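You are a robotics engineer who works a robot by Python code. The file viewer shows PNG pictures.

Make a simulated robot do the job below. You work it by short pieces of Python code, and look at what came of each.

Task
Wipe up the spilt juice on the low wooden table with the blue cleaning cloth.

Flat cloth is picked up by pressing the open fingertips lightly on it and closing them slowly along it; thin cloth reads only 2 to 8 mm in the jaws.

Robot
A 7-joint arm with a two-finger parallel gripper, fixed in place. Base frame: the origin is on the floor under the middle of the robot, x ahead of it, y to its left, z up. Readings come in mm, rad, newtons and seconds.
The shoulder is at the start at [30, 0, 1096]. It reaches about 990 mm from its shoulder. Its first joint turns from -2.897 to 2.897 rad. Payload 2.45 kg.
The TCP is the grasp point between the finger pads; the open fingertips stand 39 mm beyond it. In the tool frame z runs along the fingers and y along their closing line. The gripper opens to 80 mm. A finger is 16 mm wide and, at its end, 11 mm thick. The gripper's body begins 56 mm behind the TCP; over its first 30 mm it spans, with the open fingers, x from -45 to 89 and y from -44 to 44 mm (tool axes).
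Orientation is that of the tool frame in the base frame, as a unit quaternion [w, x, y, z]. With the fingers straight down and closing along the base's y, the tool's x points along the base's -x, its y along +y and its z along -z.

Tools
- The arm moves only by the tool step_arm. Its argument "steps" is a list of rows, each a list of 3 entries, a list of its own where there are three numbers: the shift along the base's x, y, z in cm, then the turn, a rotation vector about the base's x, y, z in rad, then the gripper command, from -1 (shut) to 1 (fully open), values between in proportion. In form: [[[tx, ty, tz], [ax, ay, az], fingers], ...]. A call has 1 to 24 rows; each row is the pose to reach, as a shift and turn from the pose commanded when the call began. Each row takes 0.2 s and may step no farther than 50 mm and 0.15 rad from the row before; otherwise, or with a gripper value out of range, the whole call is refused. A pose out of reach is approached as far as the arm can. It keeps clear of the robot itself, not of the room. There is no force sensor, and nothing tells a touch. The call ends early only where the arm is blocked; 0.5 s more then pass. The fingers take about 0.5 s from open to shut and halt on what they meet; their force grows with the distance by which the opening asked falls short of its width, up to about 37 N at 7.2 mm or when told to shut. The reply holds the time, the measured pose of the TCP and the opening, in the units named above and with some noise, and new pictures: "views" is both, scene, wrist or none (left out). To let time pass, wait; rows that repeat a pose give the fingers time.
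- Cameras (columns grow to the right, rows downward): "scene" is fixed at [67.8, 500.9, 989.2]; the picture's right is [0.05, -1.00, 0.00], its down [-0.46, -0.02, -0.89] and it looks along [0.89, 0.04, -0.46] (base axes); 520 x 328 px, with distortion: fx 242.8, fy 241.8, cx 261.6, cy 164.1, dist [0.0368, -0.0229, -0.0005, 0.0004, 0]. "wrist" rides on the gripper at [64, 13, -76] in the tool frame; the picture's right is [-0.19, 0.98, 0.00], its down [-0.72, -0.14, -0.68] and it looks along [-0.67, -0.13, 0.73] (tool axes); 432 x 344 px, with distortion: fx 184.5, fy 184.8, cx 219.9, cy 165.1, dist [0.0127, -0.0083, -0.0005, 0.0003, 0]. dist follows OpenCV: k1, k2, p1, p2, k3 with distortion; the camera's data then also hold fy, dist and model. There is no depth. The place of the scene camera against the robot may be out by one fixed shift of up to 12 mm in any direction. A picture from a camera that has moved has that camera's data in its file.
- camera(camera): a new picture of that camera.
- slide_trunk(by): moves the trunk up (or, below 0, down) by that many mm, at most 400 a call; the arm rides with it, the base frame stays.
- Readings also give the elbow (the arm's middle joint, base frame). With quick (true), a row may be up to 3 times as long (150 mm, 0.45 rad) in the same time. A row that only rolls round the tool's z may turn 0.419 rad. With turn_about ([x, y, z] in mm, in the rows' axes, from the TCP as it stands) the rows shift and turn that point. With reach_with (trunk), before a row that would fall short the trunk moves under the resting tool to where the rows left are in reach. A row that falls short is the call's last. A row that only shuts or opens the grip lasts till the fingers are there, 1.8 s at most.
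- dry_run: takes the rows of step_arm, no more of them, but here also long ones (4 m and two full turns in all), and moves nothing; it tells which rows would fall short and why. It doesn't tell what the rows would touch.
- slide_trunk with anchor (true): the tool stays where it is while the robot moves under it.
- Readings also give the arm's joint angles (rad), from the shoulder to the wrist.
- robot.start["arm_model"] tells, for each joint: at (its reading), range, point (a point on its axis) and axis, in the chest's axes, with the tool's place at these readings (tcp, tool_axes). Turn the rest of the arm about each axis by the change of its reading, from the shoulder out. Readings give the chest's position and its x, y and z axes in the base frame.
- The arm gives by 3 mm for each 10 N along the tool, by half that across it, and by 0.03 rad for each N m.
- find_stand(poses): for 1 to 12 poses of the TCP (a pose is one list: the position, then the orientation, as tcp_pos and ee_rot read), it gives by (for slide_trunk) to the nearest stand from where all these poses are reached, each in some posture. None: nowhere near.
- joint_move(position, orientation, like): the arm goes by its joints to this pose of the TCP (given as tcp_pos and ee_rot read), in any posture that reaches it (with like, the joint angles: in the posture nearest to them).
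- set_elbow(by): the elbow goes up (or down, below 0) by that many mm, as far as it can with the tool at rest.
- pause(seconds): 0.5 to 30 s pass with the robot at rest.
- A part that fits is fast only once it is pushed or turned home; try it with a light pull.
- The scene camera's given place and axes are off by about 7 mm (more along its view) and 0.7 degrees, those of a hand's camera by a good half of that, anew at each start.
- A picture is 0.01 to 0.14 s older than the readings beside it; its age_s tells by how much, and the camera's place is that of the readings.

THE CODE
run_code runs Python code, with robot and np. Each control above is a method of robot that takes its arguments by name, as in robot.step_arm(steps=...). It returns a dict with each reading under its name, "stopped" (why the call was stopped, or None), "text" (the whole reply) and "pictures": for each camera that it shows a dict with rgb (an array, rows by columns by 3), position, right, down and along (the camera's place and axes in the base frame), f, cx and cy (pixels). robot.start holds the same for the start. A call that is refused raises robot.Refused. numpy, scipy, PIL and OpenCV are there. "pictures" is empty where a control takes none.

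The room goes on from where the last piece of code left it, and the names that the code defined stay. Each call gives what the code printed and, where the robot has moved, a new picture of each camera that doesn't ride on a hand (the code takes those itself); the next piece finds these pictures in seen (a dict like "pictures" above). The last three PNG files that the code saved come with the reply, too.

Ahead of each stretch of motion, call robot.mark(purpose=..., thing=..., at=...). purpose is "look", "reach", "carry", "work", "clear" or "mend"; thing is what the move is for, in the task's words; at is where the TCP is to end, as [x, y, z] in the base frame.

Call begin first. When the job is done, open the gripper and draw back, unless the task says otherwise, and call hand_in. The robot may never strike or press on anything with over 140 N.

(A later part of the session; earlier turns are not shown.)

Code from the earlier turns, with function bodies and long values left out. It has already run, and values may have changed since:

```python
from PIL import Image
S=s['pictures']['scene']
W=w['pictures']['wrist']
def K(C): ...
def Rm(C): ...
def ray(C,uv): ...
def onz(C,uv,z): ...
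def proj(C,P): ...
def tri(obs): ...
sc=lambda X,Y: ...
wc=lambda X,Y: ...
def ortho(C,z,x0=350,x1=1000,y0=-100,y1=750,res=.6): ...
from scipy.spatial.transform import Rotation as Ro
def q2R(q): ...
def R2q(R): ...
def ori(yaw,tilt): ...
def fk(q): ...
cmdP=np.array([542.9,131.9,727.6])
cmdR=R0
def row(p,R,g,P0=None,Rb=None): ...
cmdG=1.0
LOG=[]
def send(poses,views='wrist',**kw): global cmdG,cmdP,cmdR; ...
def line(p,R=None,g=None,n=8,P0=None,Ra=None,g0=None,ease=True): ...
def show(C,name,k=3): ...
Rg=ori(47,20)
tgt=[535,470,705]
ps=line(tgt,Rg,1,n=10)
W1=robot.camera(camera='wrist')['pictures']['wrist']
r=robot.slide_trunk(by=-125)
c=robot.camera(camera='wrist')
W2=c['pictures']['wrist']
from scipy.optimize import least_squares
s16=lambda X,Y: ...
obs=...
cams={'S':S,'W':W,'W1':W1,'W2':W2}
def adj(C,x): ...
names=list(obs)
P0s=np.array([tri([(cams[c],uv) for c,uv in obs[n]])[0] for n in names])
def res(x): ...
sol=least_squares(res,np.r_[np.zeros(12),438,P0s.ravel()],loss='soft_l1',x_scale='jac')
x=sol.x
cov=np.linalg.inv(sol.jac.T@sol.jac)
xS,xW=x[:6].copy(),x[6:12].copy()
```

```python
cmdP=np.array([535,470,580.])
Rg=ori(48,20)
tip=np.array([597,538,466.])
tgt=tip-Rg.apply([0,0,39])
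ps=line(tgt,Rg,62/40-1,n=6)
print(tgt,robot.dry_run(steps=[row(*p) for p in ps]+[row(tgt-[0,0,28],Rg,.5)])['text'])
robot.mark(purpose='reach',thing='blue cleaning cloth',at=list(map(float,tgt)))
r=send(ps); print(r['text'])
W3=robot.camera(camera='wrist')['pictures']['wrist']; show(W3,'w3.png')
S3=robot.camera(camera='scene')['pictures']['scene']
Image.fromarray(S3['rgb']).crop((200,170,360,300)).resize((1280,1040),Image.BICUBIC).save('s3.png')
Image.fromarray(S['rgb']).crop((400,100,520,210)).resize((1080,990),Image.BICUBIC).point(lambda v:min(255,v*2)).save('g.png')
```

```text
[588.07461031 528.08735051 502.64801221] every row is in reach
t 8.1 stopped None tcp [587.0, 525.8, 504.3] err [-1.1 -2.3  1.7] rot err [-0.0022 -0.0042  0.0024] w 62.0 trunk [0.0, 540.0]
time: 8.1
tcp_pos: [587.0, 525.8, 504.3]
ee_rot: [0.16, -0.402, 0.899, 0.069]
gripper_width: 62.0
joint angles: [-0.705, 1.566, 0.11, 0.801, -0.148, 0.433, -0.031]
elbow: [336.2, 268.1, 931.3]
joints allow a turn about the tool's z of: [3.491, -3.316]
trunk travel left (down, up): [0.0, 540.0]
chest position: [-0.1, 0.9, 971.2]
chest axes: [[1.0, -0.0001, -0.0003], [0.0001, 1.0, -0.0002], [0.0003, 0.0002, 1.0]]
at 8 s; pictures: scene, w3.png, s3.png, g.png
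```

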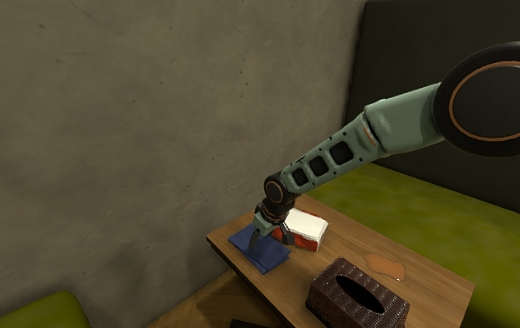

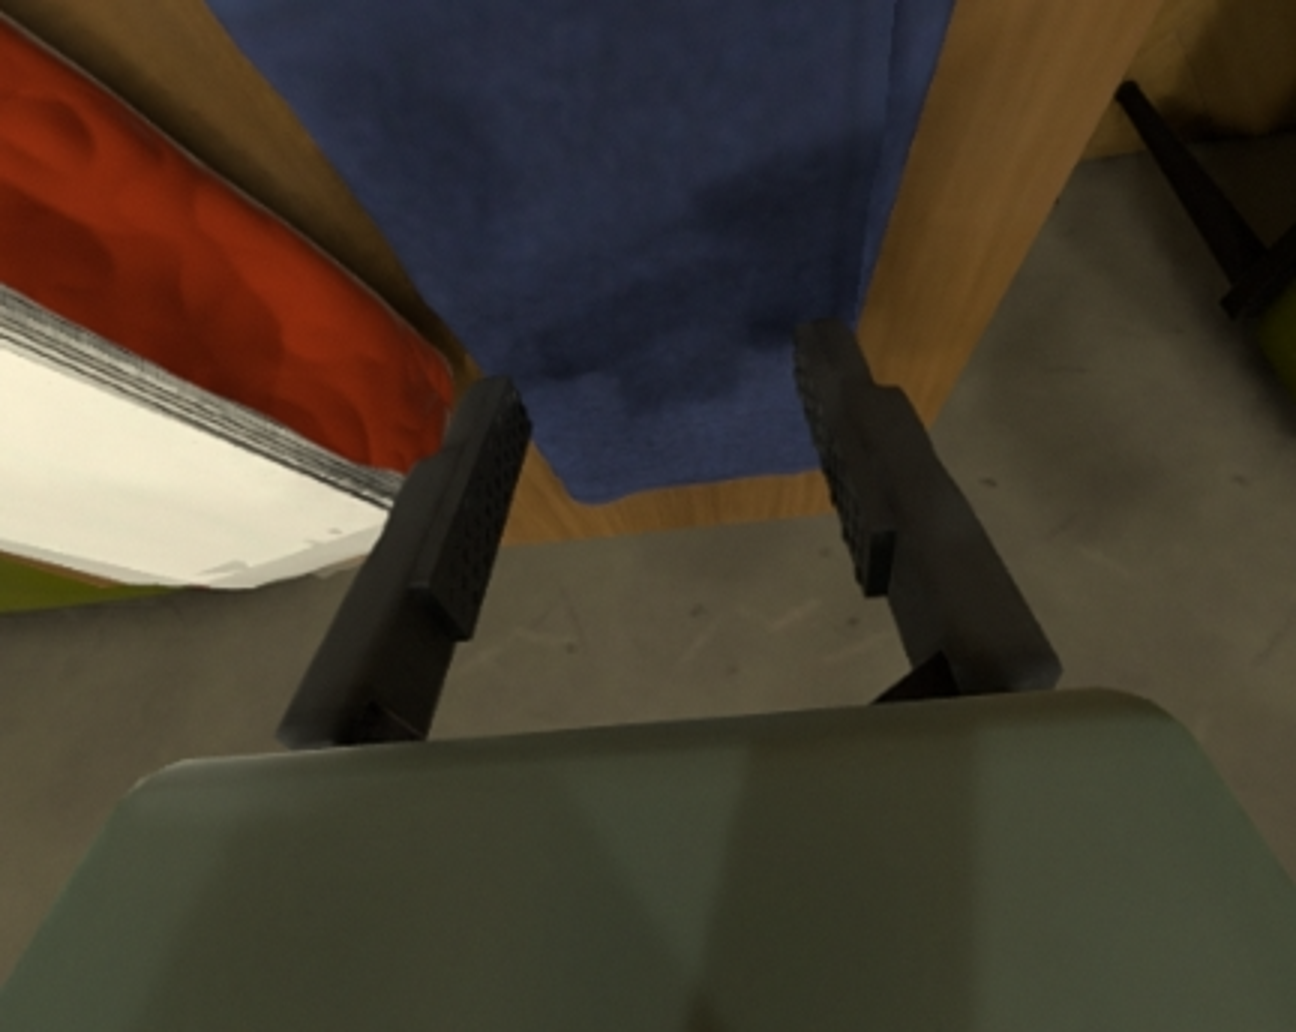

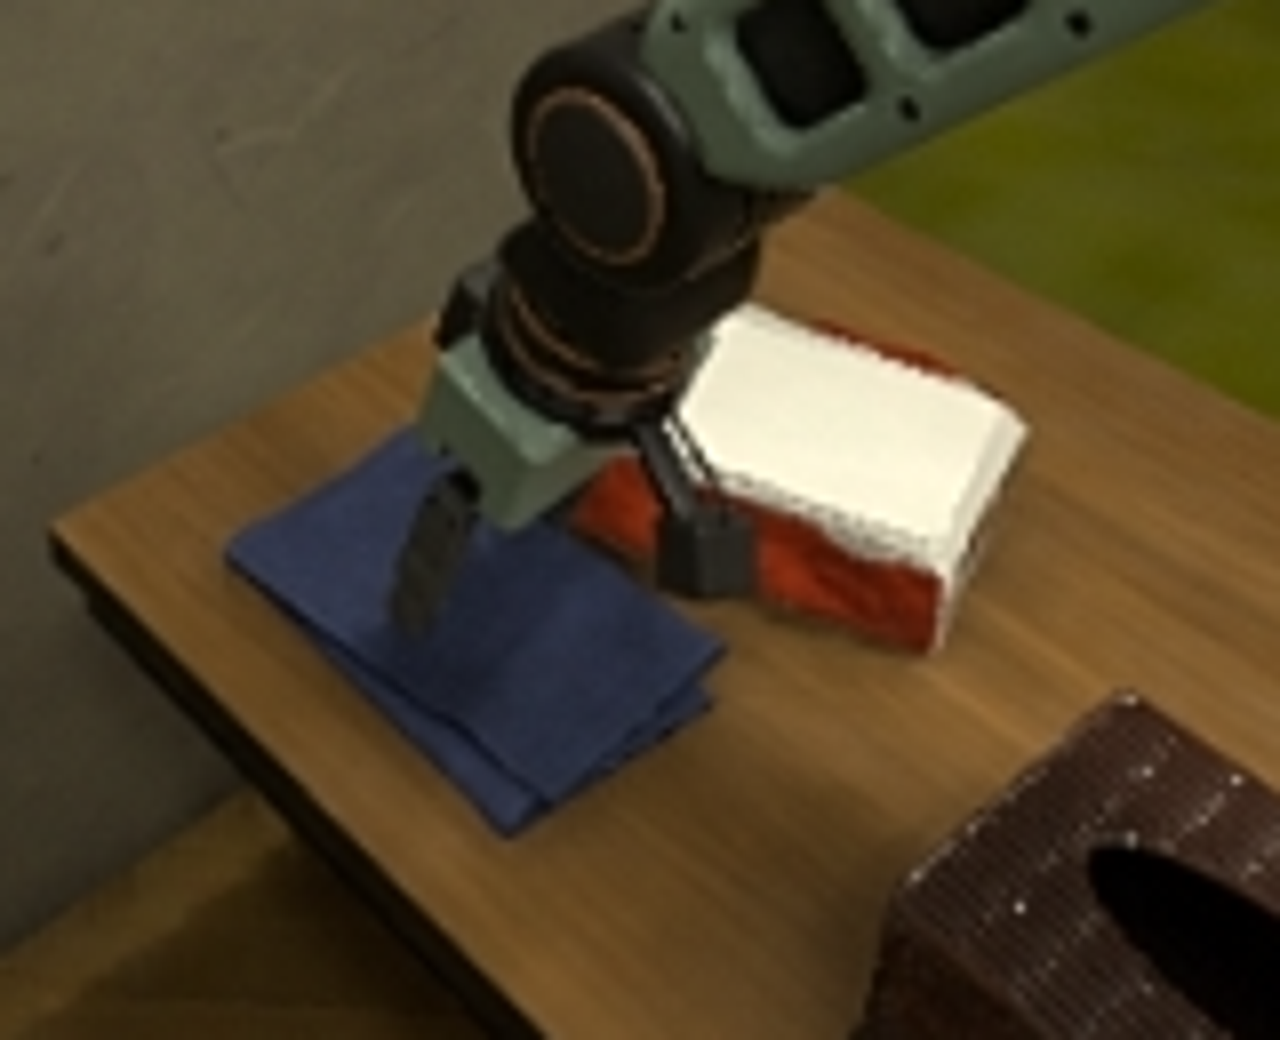

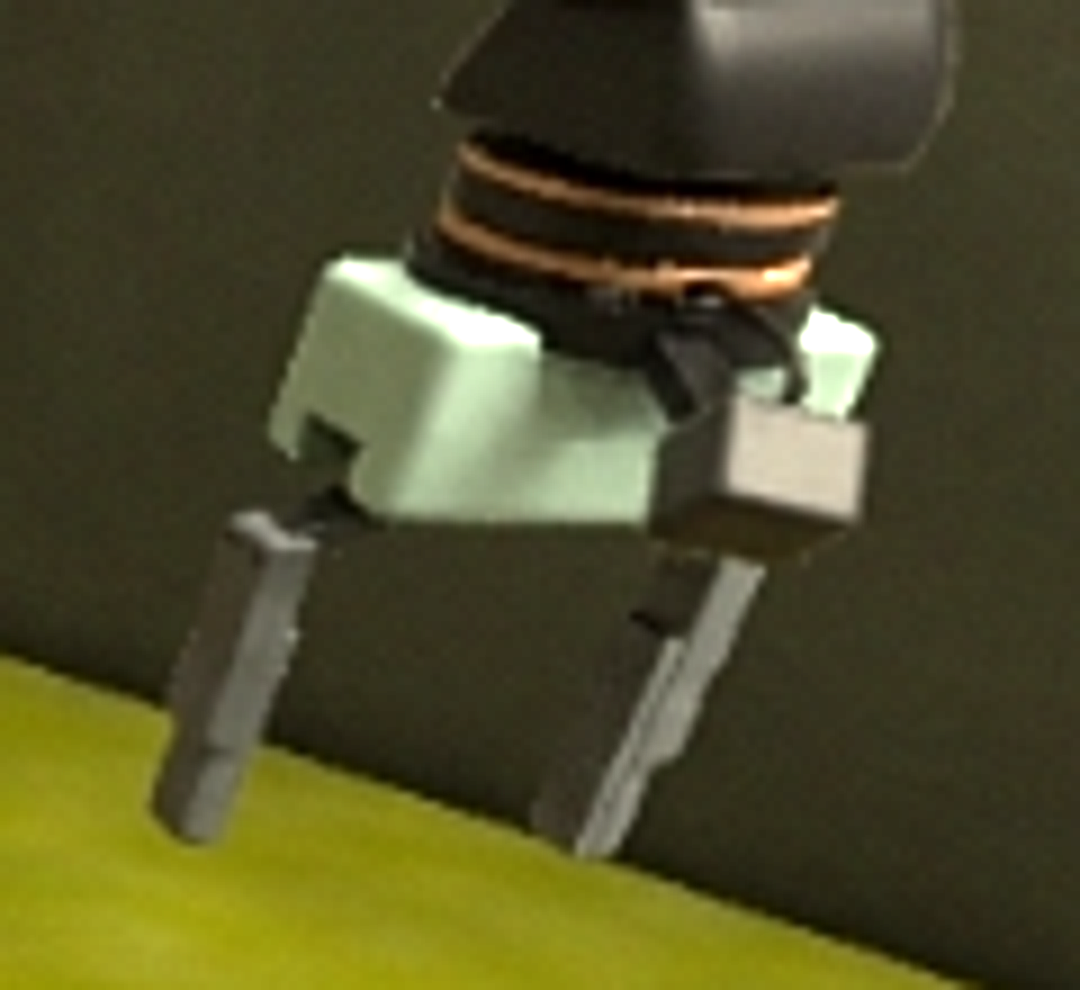

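```python
def toolcam(C,r):
    R=q2R(r['ee_rot']).inv(); D=dict(C); D['position']=R.apply(np.array(C['position'])-r['tcp_pos'])
    for k in('right','down','along'): D[k]=R.apply(C[k])
    return D
T=toolcam(W,robot.start); print({k:T[k] for k in('position','right','down','along')})
def onx(C,uv,x):
    d=ray(C,uv);o=C['position'];return o+d*(x-o[0])/d[0]
for nm,a,b in [('L tip',(475,370),(510,377)),('R tip',(835,305),(797,327)),('L padrear',(371,566),(413,588)),('R padrear',(950,490),(893,533)),('L base',(238,698),(278,737)),('R base',(1124,610),(1061,668)),('R step',(943,362),(900,387))]:
    print(nm,onx(T,wc(*a),8).round(1),onx(T,wc(*b),8).round(1))
for nm,a,b in [('L tip far',(502,418),(532,425)),('L padrear far',(430,616),(470,638)),('R padrear far',(918,560),(868,596))]:
    print(nm,onx(T,wc(*a),-8).round(1),onx(T,wc(*b),-8).round(1))
Image.fromarray(ortho(adj(W3,xW),447,450,760,380,720,.35)).save('a.png')
# table edge consistency
for z in (434,437,440,443,446):
    A_=lambda C,X,Y:(lambda p:(round(float(p[:2]@[.7071,.7071]),1),round(float(p[:2]@[-.7071,.7071]),1)))(onz(adj(C,xW),wc(X,Y),z))
    print(z,'side',A_(W1,848,0),A_(W1,808,313),A_(W2,966,0),A_(W2,890,290),A_(W3,1165,5),A_(W3,935,425),'end',A_(W1,650,337),A_(W2,650,476),A_(W3,650,534))
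```

```text
{'position': array([ 64.1,  11.9, -77.1]), 'right': array([-1.927e-01,  9.812e-01,  7.000e-04]), 'down': array([-0.7169, -0.1404, -0.6829]), 'along': array([-0.67  , -0.1321,  0.7305])}
L tip [  8.  -42.5  35.2] [  8.  -32.7  29. ]
R tip [ 8.  37.9 34.8] [ 8.  29.  28.4]
L padrear [  8.  -44.4 -22.3] [  8.  -35.5 -27.8]
R padrear [  8.   39.9 -22.8] [  8.   30.8 -28.9]
L base [  8.  -54.7 -42.6] [  8.  -45.6 -48.3]
R base [  8.   49.6 -43.1] [  8.   40.8 -48.8]
R step [ 8.  49.6  7.3] [ 8.  41.1  2.2]
L tip far [ -8.  -43.3  38.9] [ -8.  -34.4  33.5]
L padrear far [ -8.  -43.4 -20.6] [ -8.  -34.4 -26.2]
R padrear far [ -8.   38.2 -21.2] [ -8.   29.2 -26.7]
434 side (762.9, 48.6) (959.2, 47.8) (713.6, 49.1) (821.6, 50.7) (761.5, 53.4) (894.8, 53.5) end (959.1, -77.4) (963.0, -84.7) (970.7, -70.2)
437 side (761.6, 47.8) (956.1, 47.0) (712.3, 47.8) (818.6, 49.4) (760.0, 51.1) (889.9, 51.2) end (956.0, -77.0) (957.9, -84.1) (963.9, -69.3)
440 side (760.3, 47.0) (953.0, 46.2) (710.9, 46.4) (815.6, 48.0) (758.5, 48.8) (885.0, 48.9) end (952.9, -76.6) (952.7, -83.4) (957.1, -68.5)
443 side (759.0, 46.1) (949.9, 45.4) (709.5, 45.0) (812.6, 46.6) (757.0, 46.5) (880.1, 46.6) end (949.7, -76.3) (947.5, -82.7) (950.2, -67.6)
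446 side (757.7, 45.3) (946.7, 44.6) (708.1, 43.7) (809.6, 45.2) (755.5, 44.2) (875.2, 44.3) end (946.6, -75.9) (942.4, -82.0) (943.4, -66.8)
at 8 s; pictures: a.png
```

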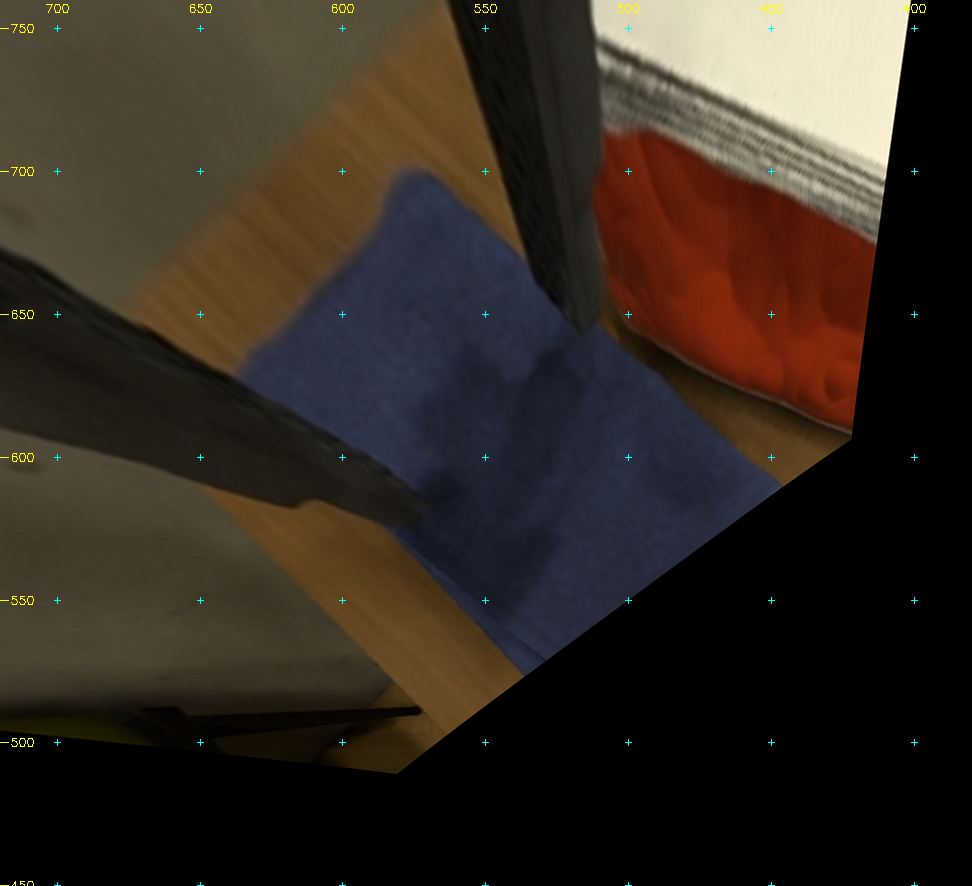

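```python
ztip=lambda w:39-0.315*(80-w)
def tippos(r): return np.array(r['tcp_pos'])+q2R(r['ee_rot']).apply([0,0,ztip(r['gripper_width'])])
tgt=cmdP+[1.5,2.5,-24]
robot.mark(purpose='reach',thing='blue cleaning cloth',at=list(map(float,tgt)))
r=send(line(tgt,n=4)); print('tip',tippos(r).round(1))
W4=r['pictures']['wrist']; show(W4,'w4.png')
for i in range(4):
    c=robot.camera(camera='wrist'); print(c.get('tcp_pos'),c['pictures']['wrist']['position'])
```

```text
t 9.3 stopped None tcp [589.1, 530.9, 481.3] err [-0.5  0.3  2.7] rot err [-0.0014 -0.006   0.0023] w 61.4 trunk [0.0, 540.0]
tip [596.9 539.3 450.2]
None [523.1 472.9 531.3]
None [523.1 472.9 531.3]
None [523.1 472.9 531.3]
None [523.1 472.9 531.3]
at 9 s; pictures: scene, w4.png
```

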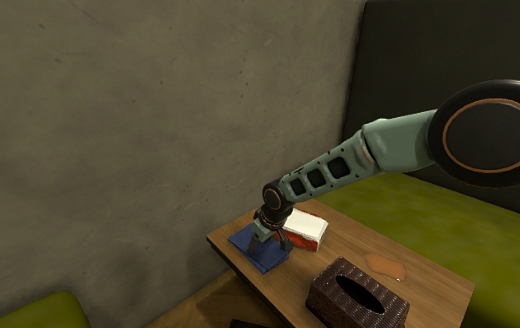

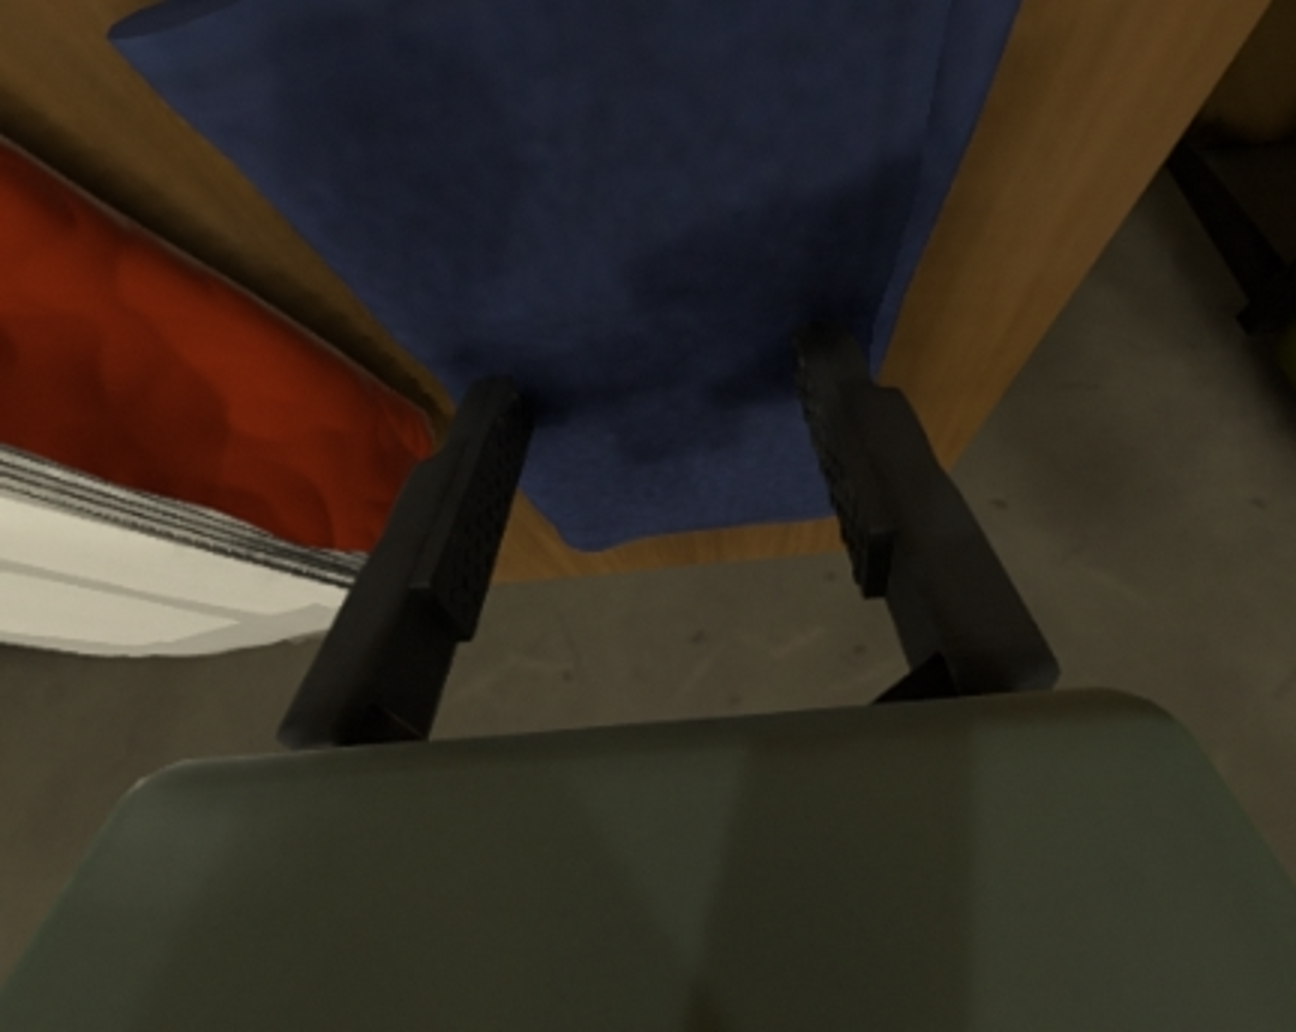

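```python
tgt=cmdP+[0,0,-4]
robot.mark(purpose='reach',thing='blue cleaning cloth',at=list(map(float,tgt)))
r=send(line(tgt,n=2)); print('tip',tippos(r).round(1), r['joint angles'])
W5=r['pictures']['wrist']; show(W5,'w5.png'); print(W5['position'])
print(LOG[-2]['joint angles'])
```

```text
t 9.8 stopped None tcp [590.1, 531.0, 482.0] err [0.5 0.4 7.4] rot err [-0.0006 -0.0078  0.0021] w 61.1 trunk [0.0, 540.0]
tip [597.9 539.4 451. ] [-0.71, 1.648, 0.119, 0.681, -0.148, 0.468, -0.042]
[523.4 472.3 529.7]
[-0.71, 1.644, 0.117, 0.686, -0.148, 0.468, -0.04]
at 10 s; pictures: scene, w5.png
```

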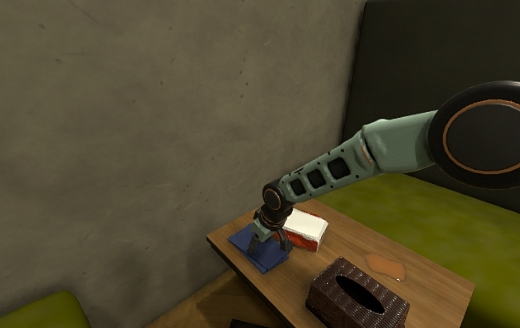

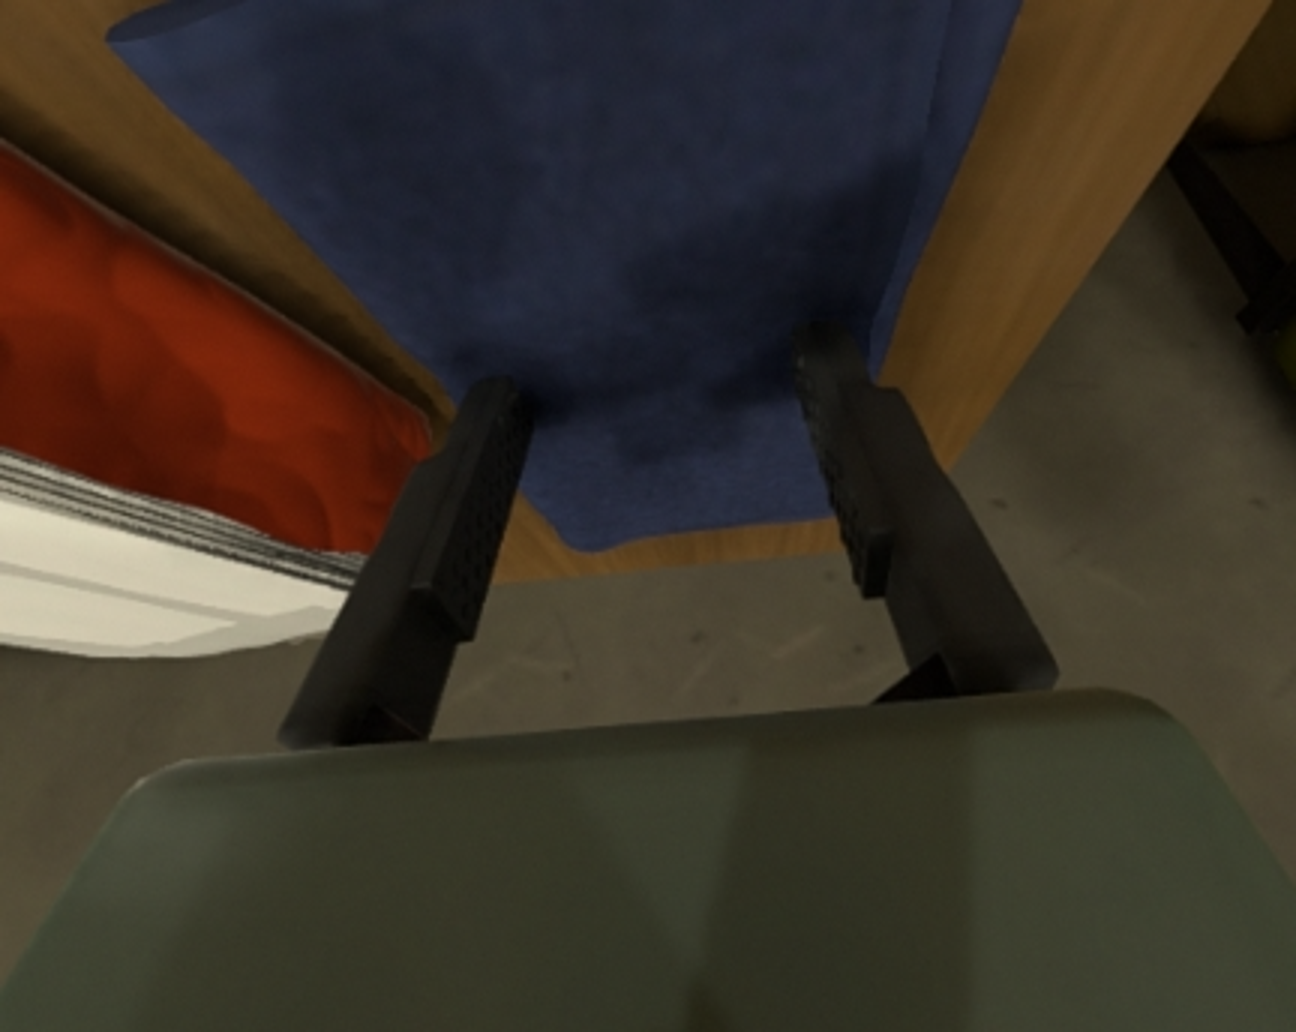

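```python
tipc=cmdP+Rg.apply([0,0,ztip(62)])+[0,0,1.5]; print(tipc)
ws=np.linspace(62,30,10)[1:]
wl=np.r_[62,ws[:-1]]   # the arm follows one row later, as the gripper lags
ps=[(tipc-Rg.apply([0,0,ztip(a)]),Rg,w_/40-1) for w_,a in zip(ws,wl)]
ps.append((tipc-Rg.apply([0,0,ztip(30)]),Rg,30/40-1))
robot.mark(purpose='reach',thing='blue cleaning cloth',at=list(map(float,ps[-1][0])))
r=send(ps); print('tip',tippos(r).round(1))
W6=robot.camera(camera='wrist')['pictures']['wrist']; show(W6,'w6.png')
def sshow(name,box=(200,170,360,300),k=8):
    C=robot.camera(camera='scene')['pictures']['scene']
    Image.fromarray(C['rgb']).crop(box).resize(((box[2]-box[0])*k,(box[3]-box[1])*k),Image.BICUBIC).save(name); return C
S6=sshow('s6.png')
```

```text
[597.20238565 539.05885327 444.82805716]
t 12.0 stopped None tcp [592.1, 532.5, 472.6] err [ 0.2 -0.6  5.9] rot err [ 0.002  -0.0062 -0.0037] w 28.5 trunk [0.0, 540.0]
tip [597.5 538.3 451.2]
at 12 s; pictures: scene, w6.png, s6.png
```

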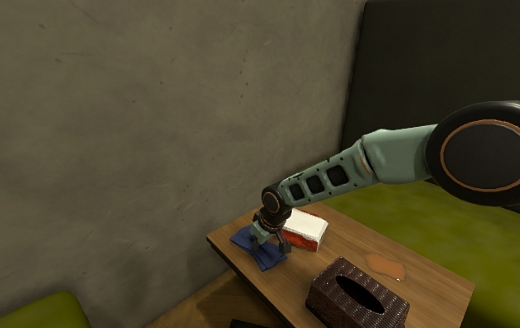

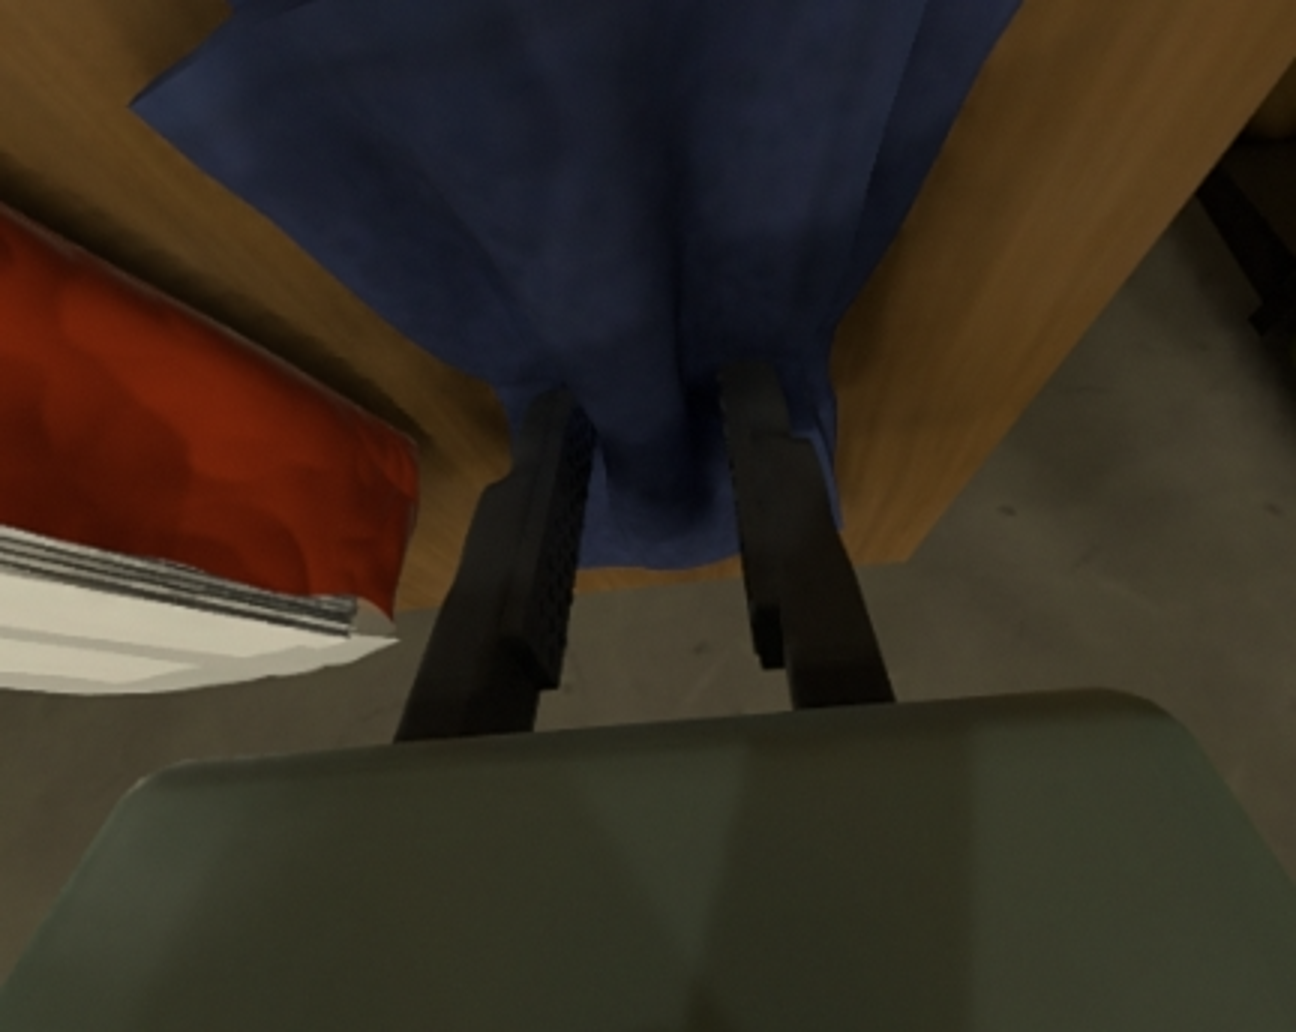

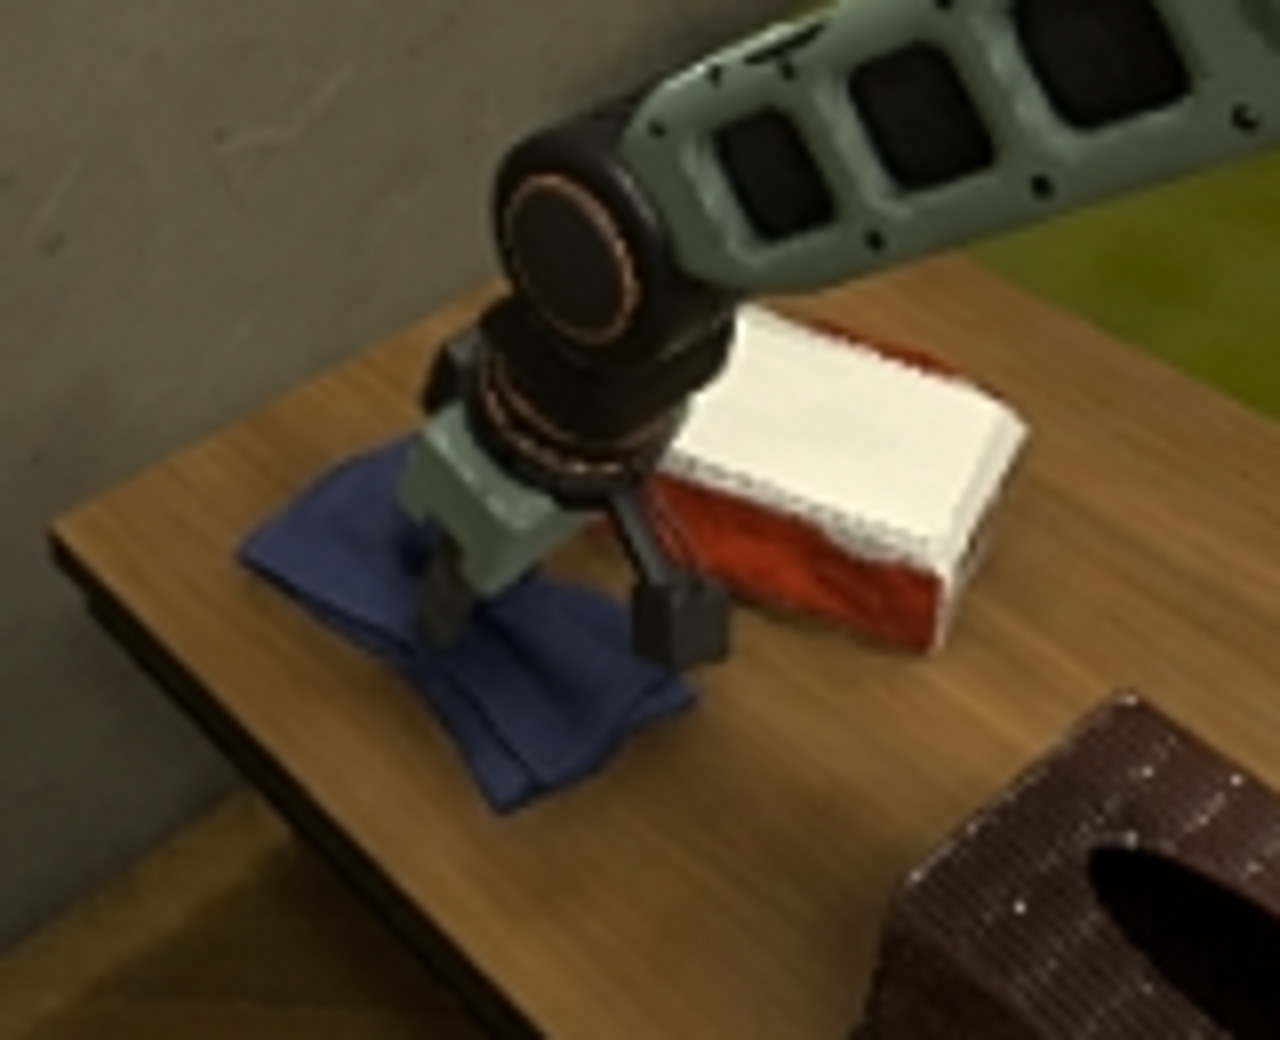

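```python
ws=[26,22,18,14,10,6,0,0,0]
wl=[30,27,23,19,16,13,12,12,12]
tc=tipc+[0,0,0.8]
ps=[(tc-Rg.apply([0,0,ztip(a)]),Rg,w_/40-1) for w_,a in zip(ws,wl)]
robot.mark(purpose='reach',thing='blue cleaning cloth',at=list(map(float,ps[-1][0])))
r=send(ps); print('tip',tippos(r).round(1))
W7=robot.camera(camera='wrist')['pictures']['wrist']; show(W7,'w7.png')
S7=sshow('s7.png')
```

```text
t 20.2 stopped None tcp [595.1, 534.7, 466.2] err [1.9 0.1 4.1] rot err [ 0.0053 -0.0008  0.0019] w 7.9 trunk [0.0, 540.0]
tip [598.8 538.9 450.9]
at 20 s; pictures: scene, w7.png, s7.png
```

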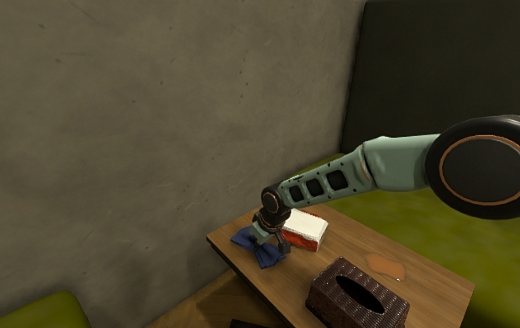

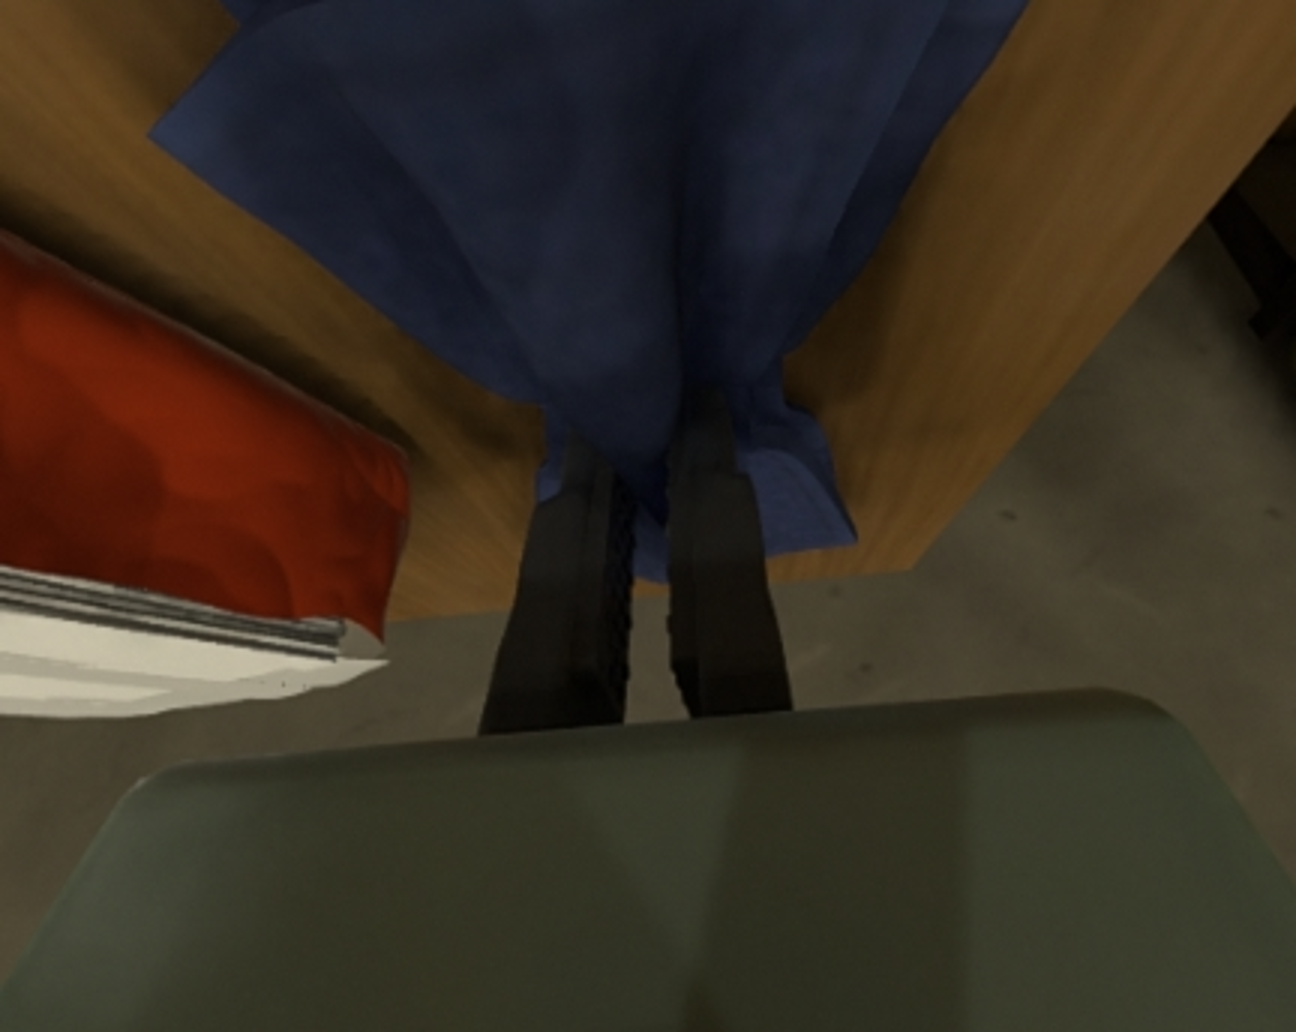

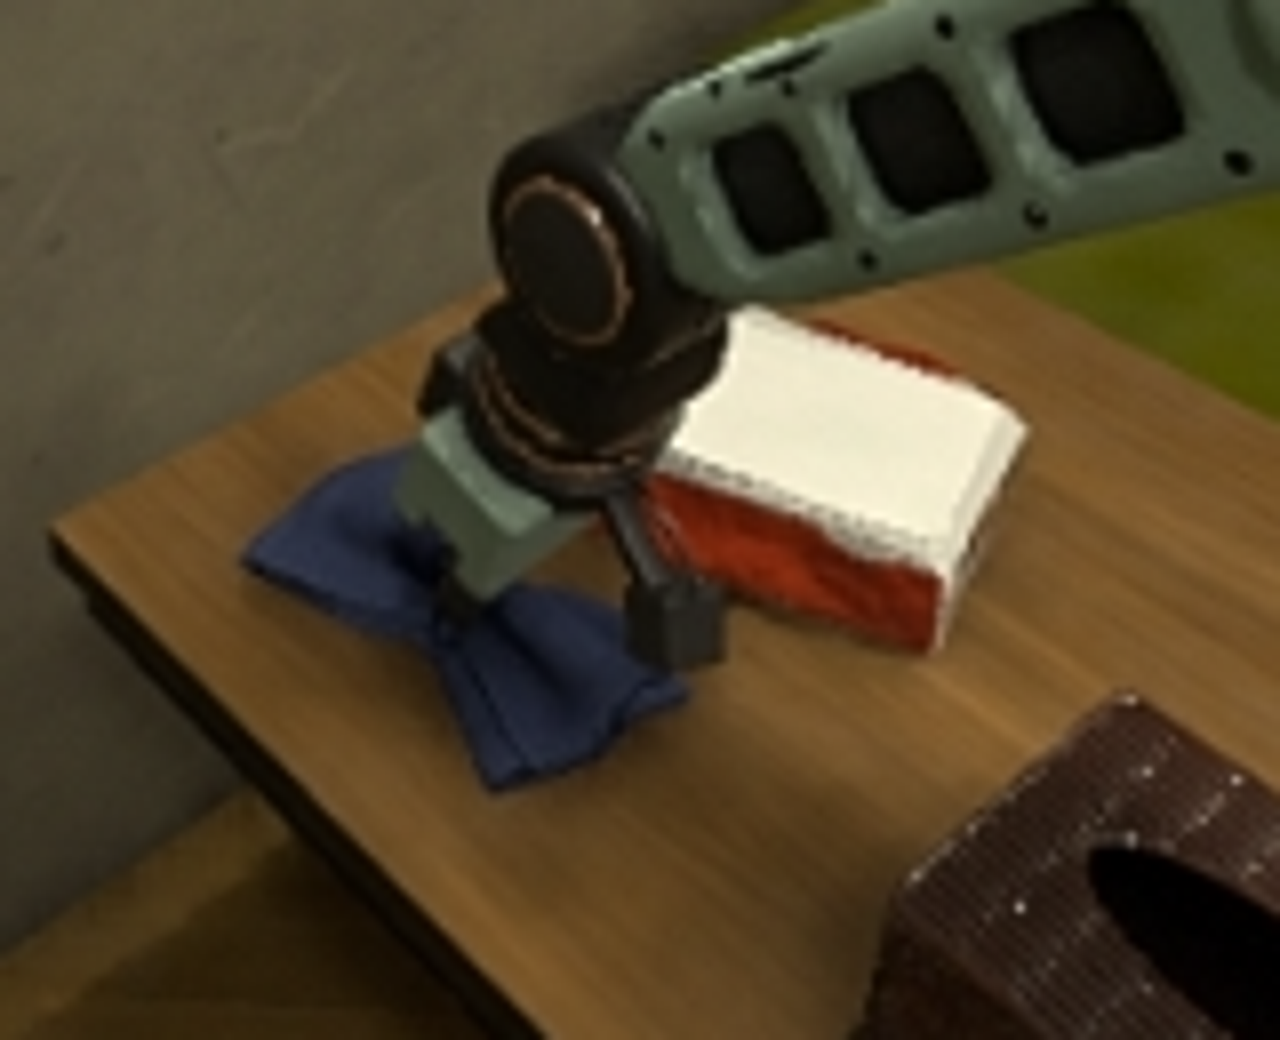

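```python
def bez(ctrl,n,Ra,Rb,g,ease=True,rs=0.):
    ctrl=np.array(ctrl,float); out=[]; rv=(Rb*Ra.inv()).as_rotvec()
    for i in range(1,n+1):
        t=i/n; s=(0.4*t+0.6*(3*t*t-2*t**3)) if ease else t
        c=ctrl.copy()
        while len(c)>1: c=c[:-1]*(1-s)+c[1:]*s
        u=max(0,(s-rs)/(1-rs))
        out.append((c[0],Ro.from_rotvec(rv*u)*Ra,g))
    return out
tgt=np.array([570,490,610.])
ps=bez([cmdP,cmdP+[-3,-2,100],tgt],8,cmdR,ori(48,10),-1,rs=.2)
print(robot.dry_run(steps=[row(*p) for p in ps])['text'])
robot.mark(purpose='carry',thing='blue cleaning cloth',at=list(map(float,tgt)))
r=send(ps); print('tip',tippos(r).round(1))
W8=robot.camera(camera='wrist')['pictures']['wrist']; show(W8,'w8.png')
S8=sshow('s8.png',(200,150,440,328),5)
```

```text
every row is in reach
t 23.1 stopped None tcp [569.8, 489.2, 610.3] err [-0.2 -0.8  0.3] rot err [-0.0031 -0.     -0.0005] w 7.1 trunk [0.0, 540.0]
tip [571.7 491.2 594.5]
at 23 s; pictures: scene, w8.png, s8.png
```

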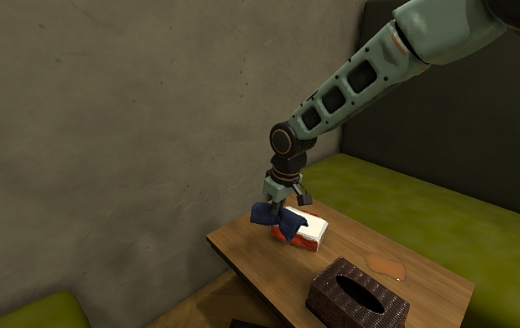

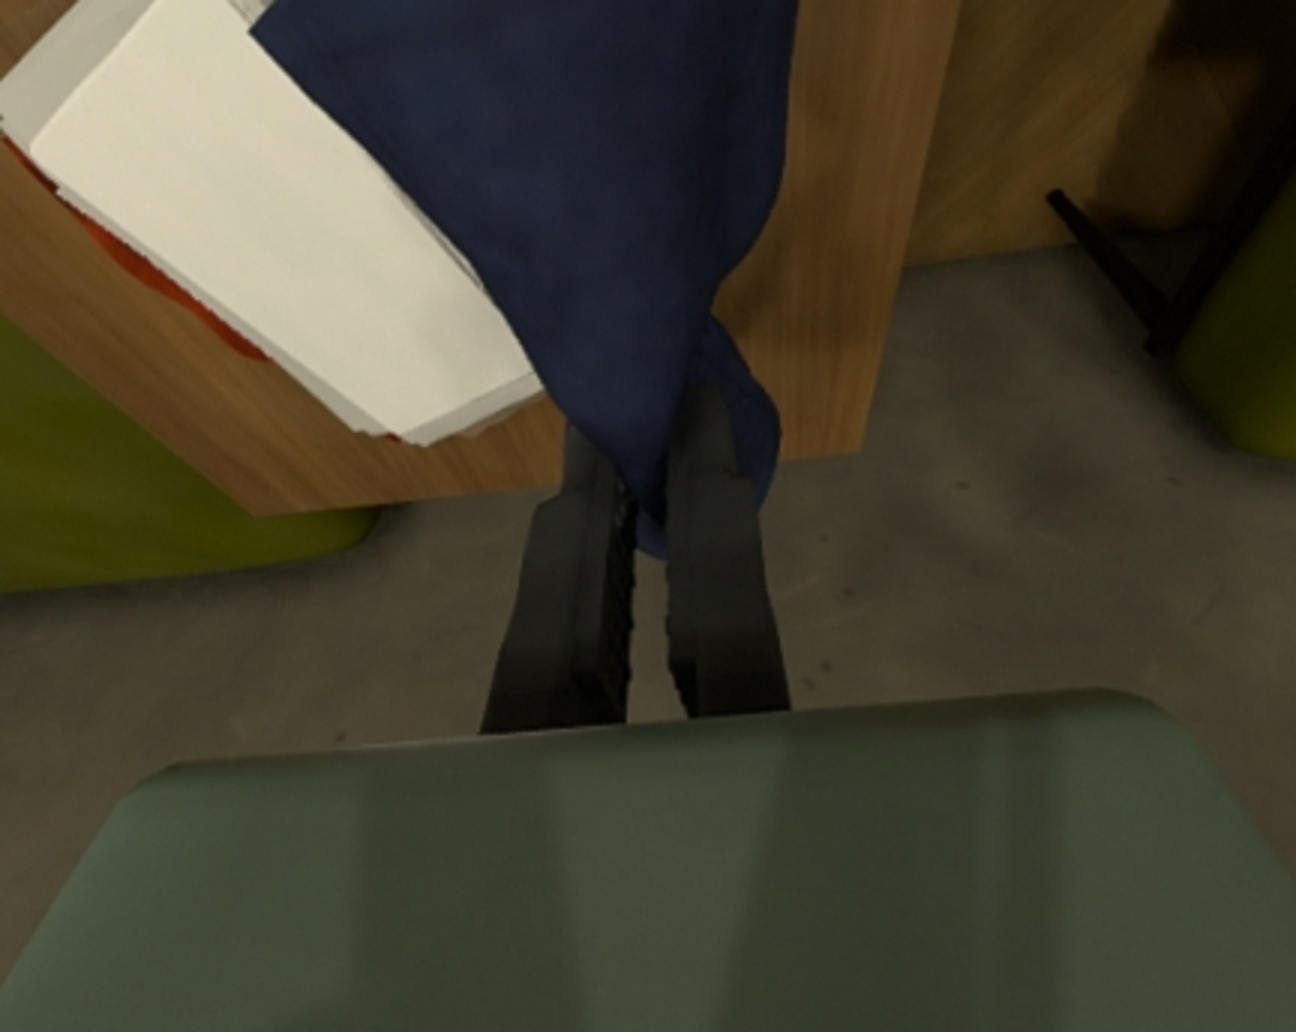

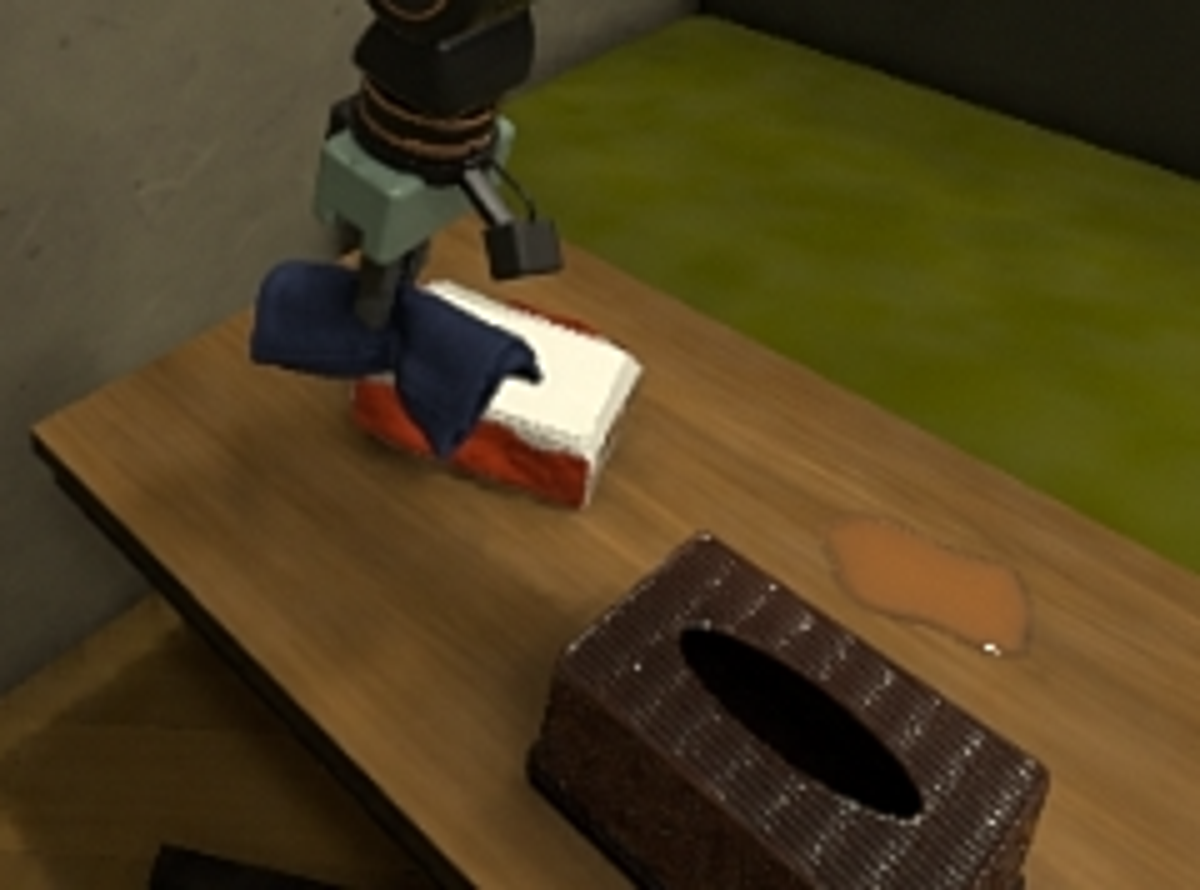

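```python
Rw=ori(45,15); ZT=ztip(7.3)
def uv(u,v,z): return np.array([(u-v)*.70711,(u+v)*.70711,z])
def tcpof(tip,R=None): return np.array(tip,float)-(Rw if R is None else R).apply([0,0,ZT])
tgt=tcpof(uv(522,-255,462))
ps=bez([cmdP,[560,300,625],[tgt[0],tgt[1],625],tgt],16,cmdR,Rw,-1)
for p in ps: print(p[0].round(0),end=' ')
print(robot.dry_run(steps=[row(*p) for p in ps])['text'])
robot.mark(purpose='carry',thing='blue cleaning cloth',at=list(map(float,tgt)))
r=send(ps); print('tip',tippos(r).round(1))
W9=robot.camera(camera='wrist')['pictures']['wrist']; show(W9,'w9.png')
S9=sshow('s9.png',(300,190,480,328),7)
```

```text
[569. 472. 611.] [568. 448. 613.] [566. 420. 615.] [564. 388. 616.] [562. 356. 616.] [559. 324. 615.] [557. 294. 611.] [554. 267. 605.] [552. 243. 595.] [550. 224. 582.] [549. 209. 566.] [548. 198. 548.] [547. 192. 528.] [547. 188. 509.] [547. 186. 491.] [546. 186. 478.] every row is in reach
t 26.9 stopped None tcp [545.7, 185.9, 477.5] err [-0.8  0.  -0.1] rot err [-0.0043 -0.0008  0.0032] w 7.1 trunk [0.0, 540.0]
tip [548.6 188.8 462. ]
at 27 s; pictures: scene, w9.png, s9.png
```

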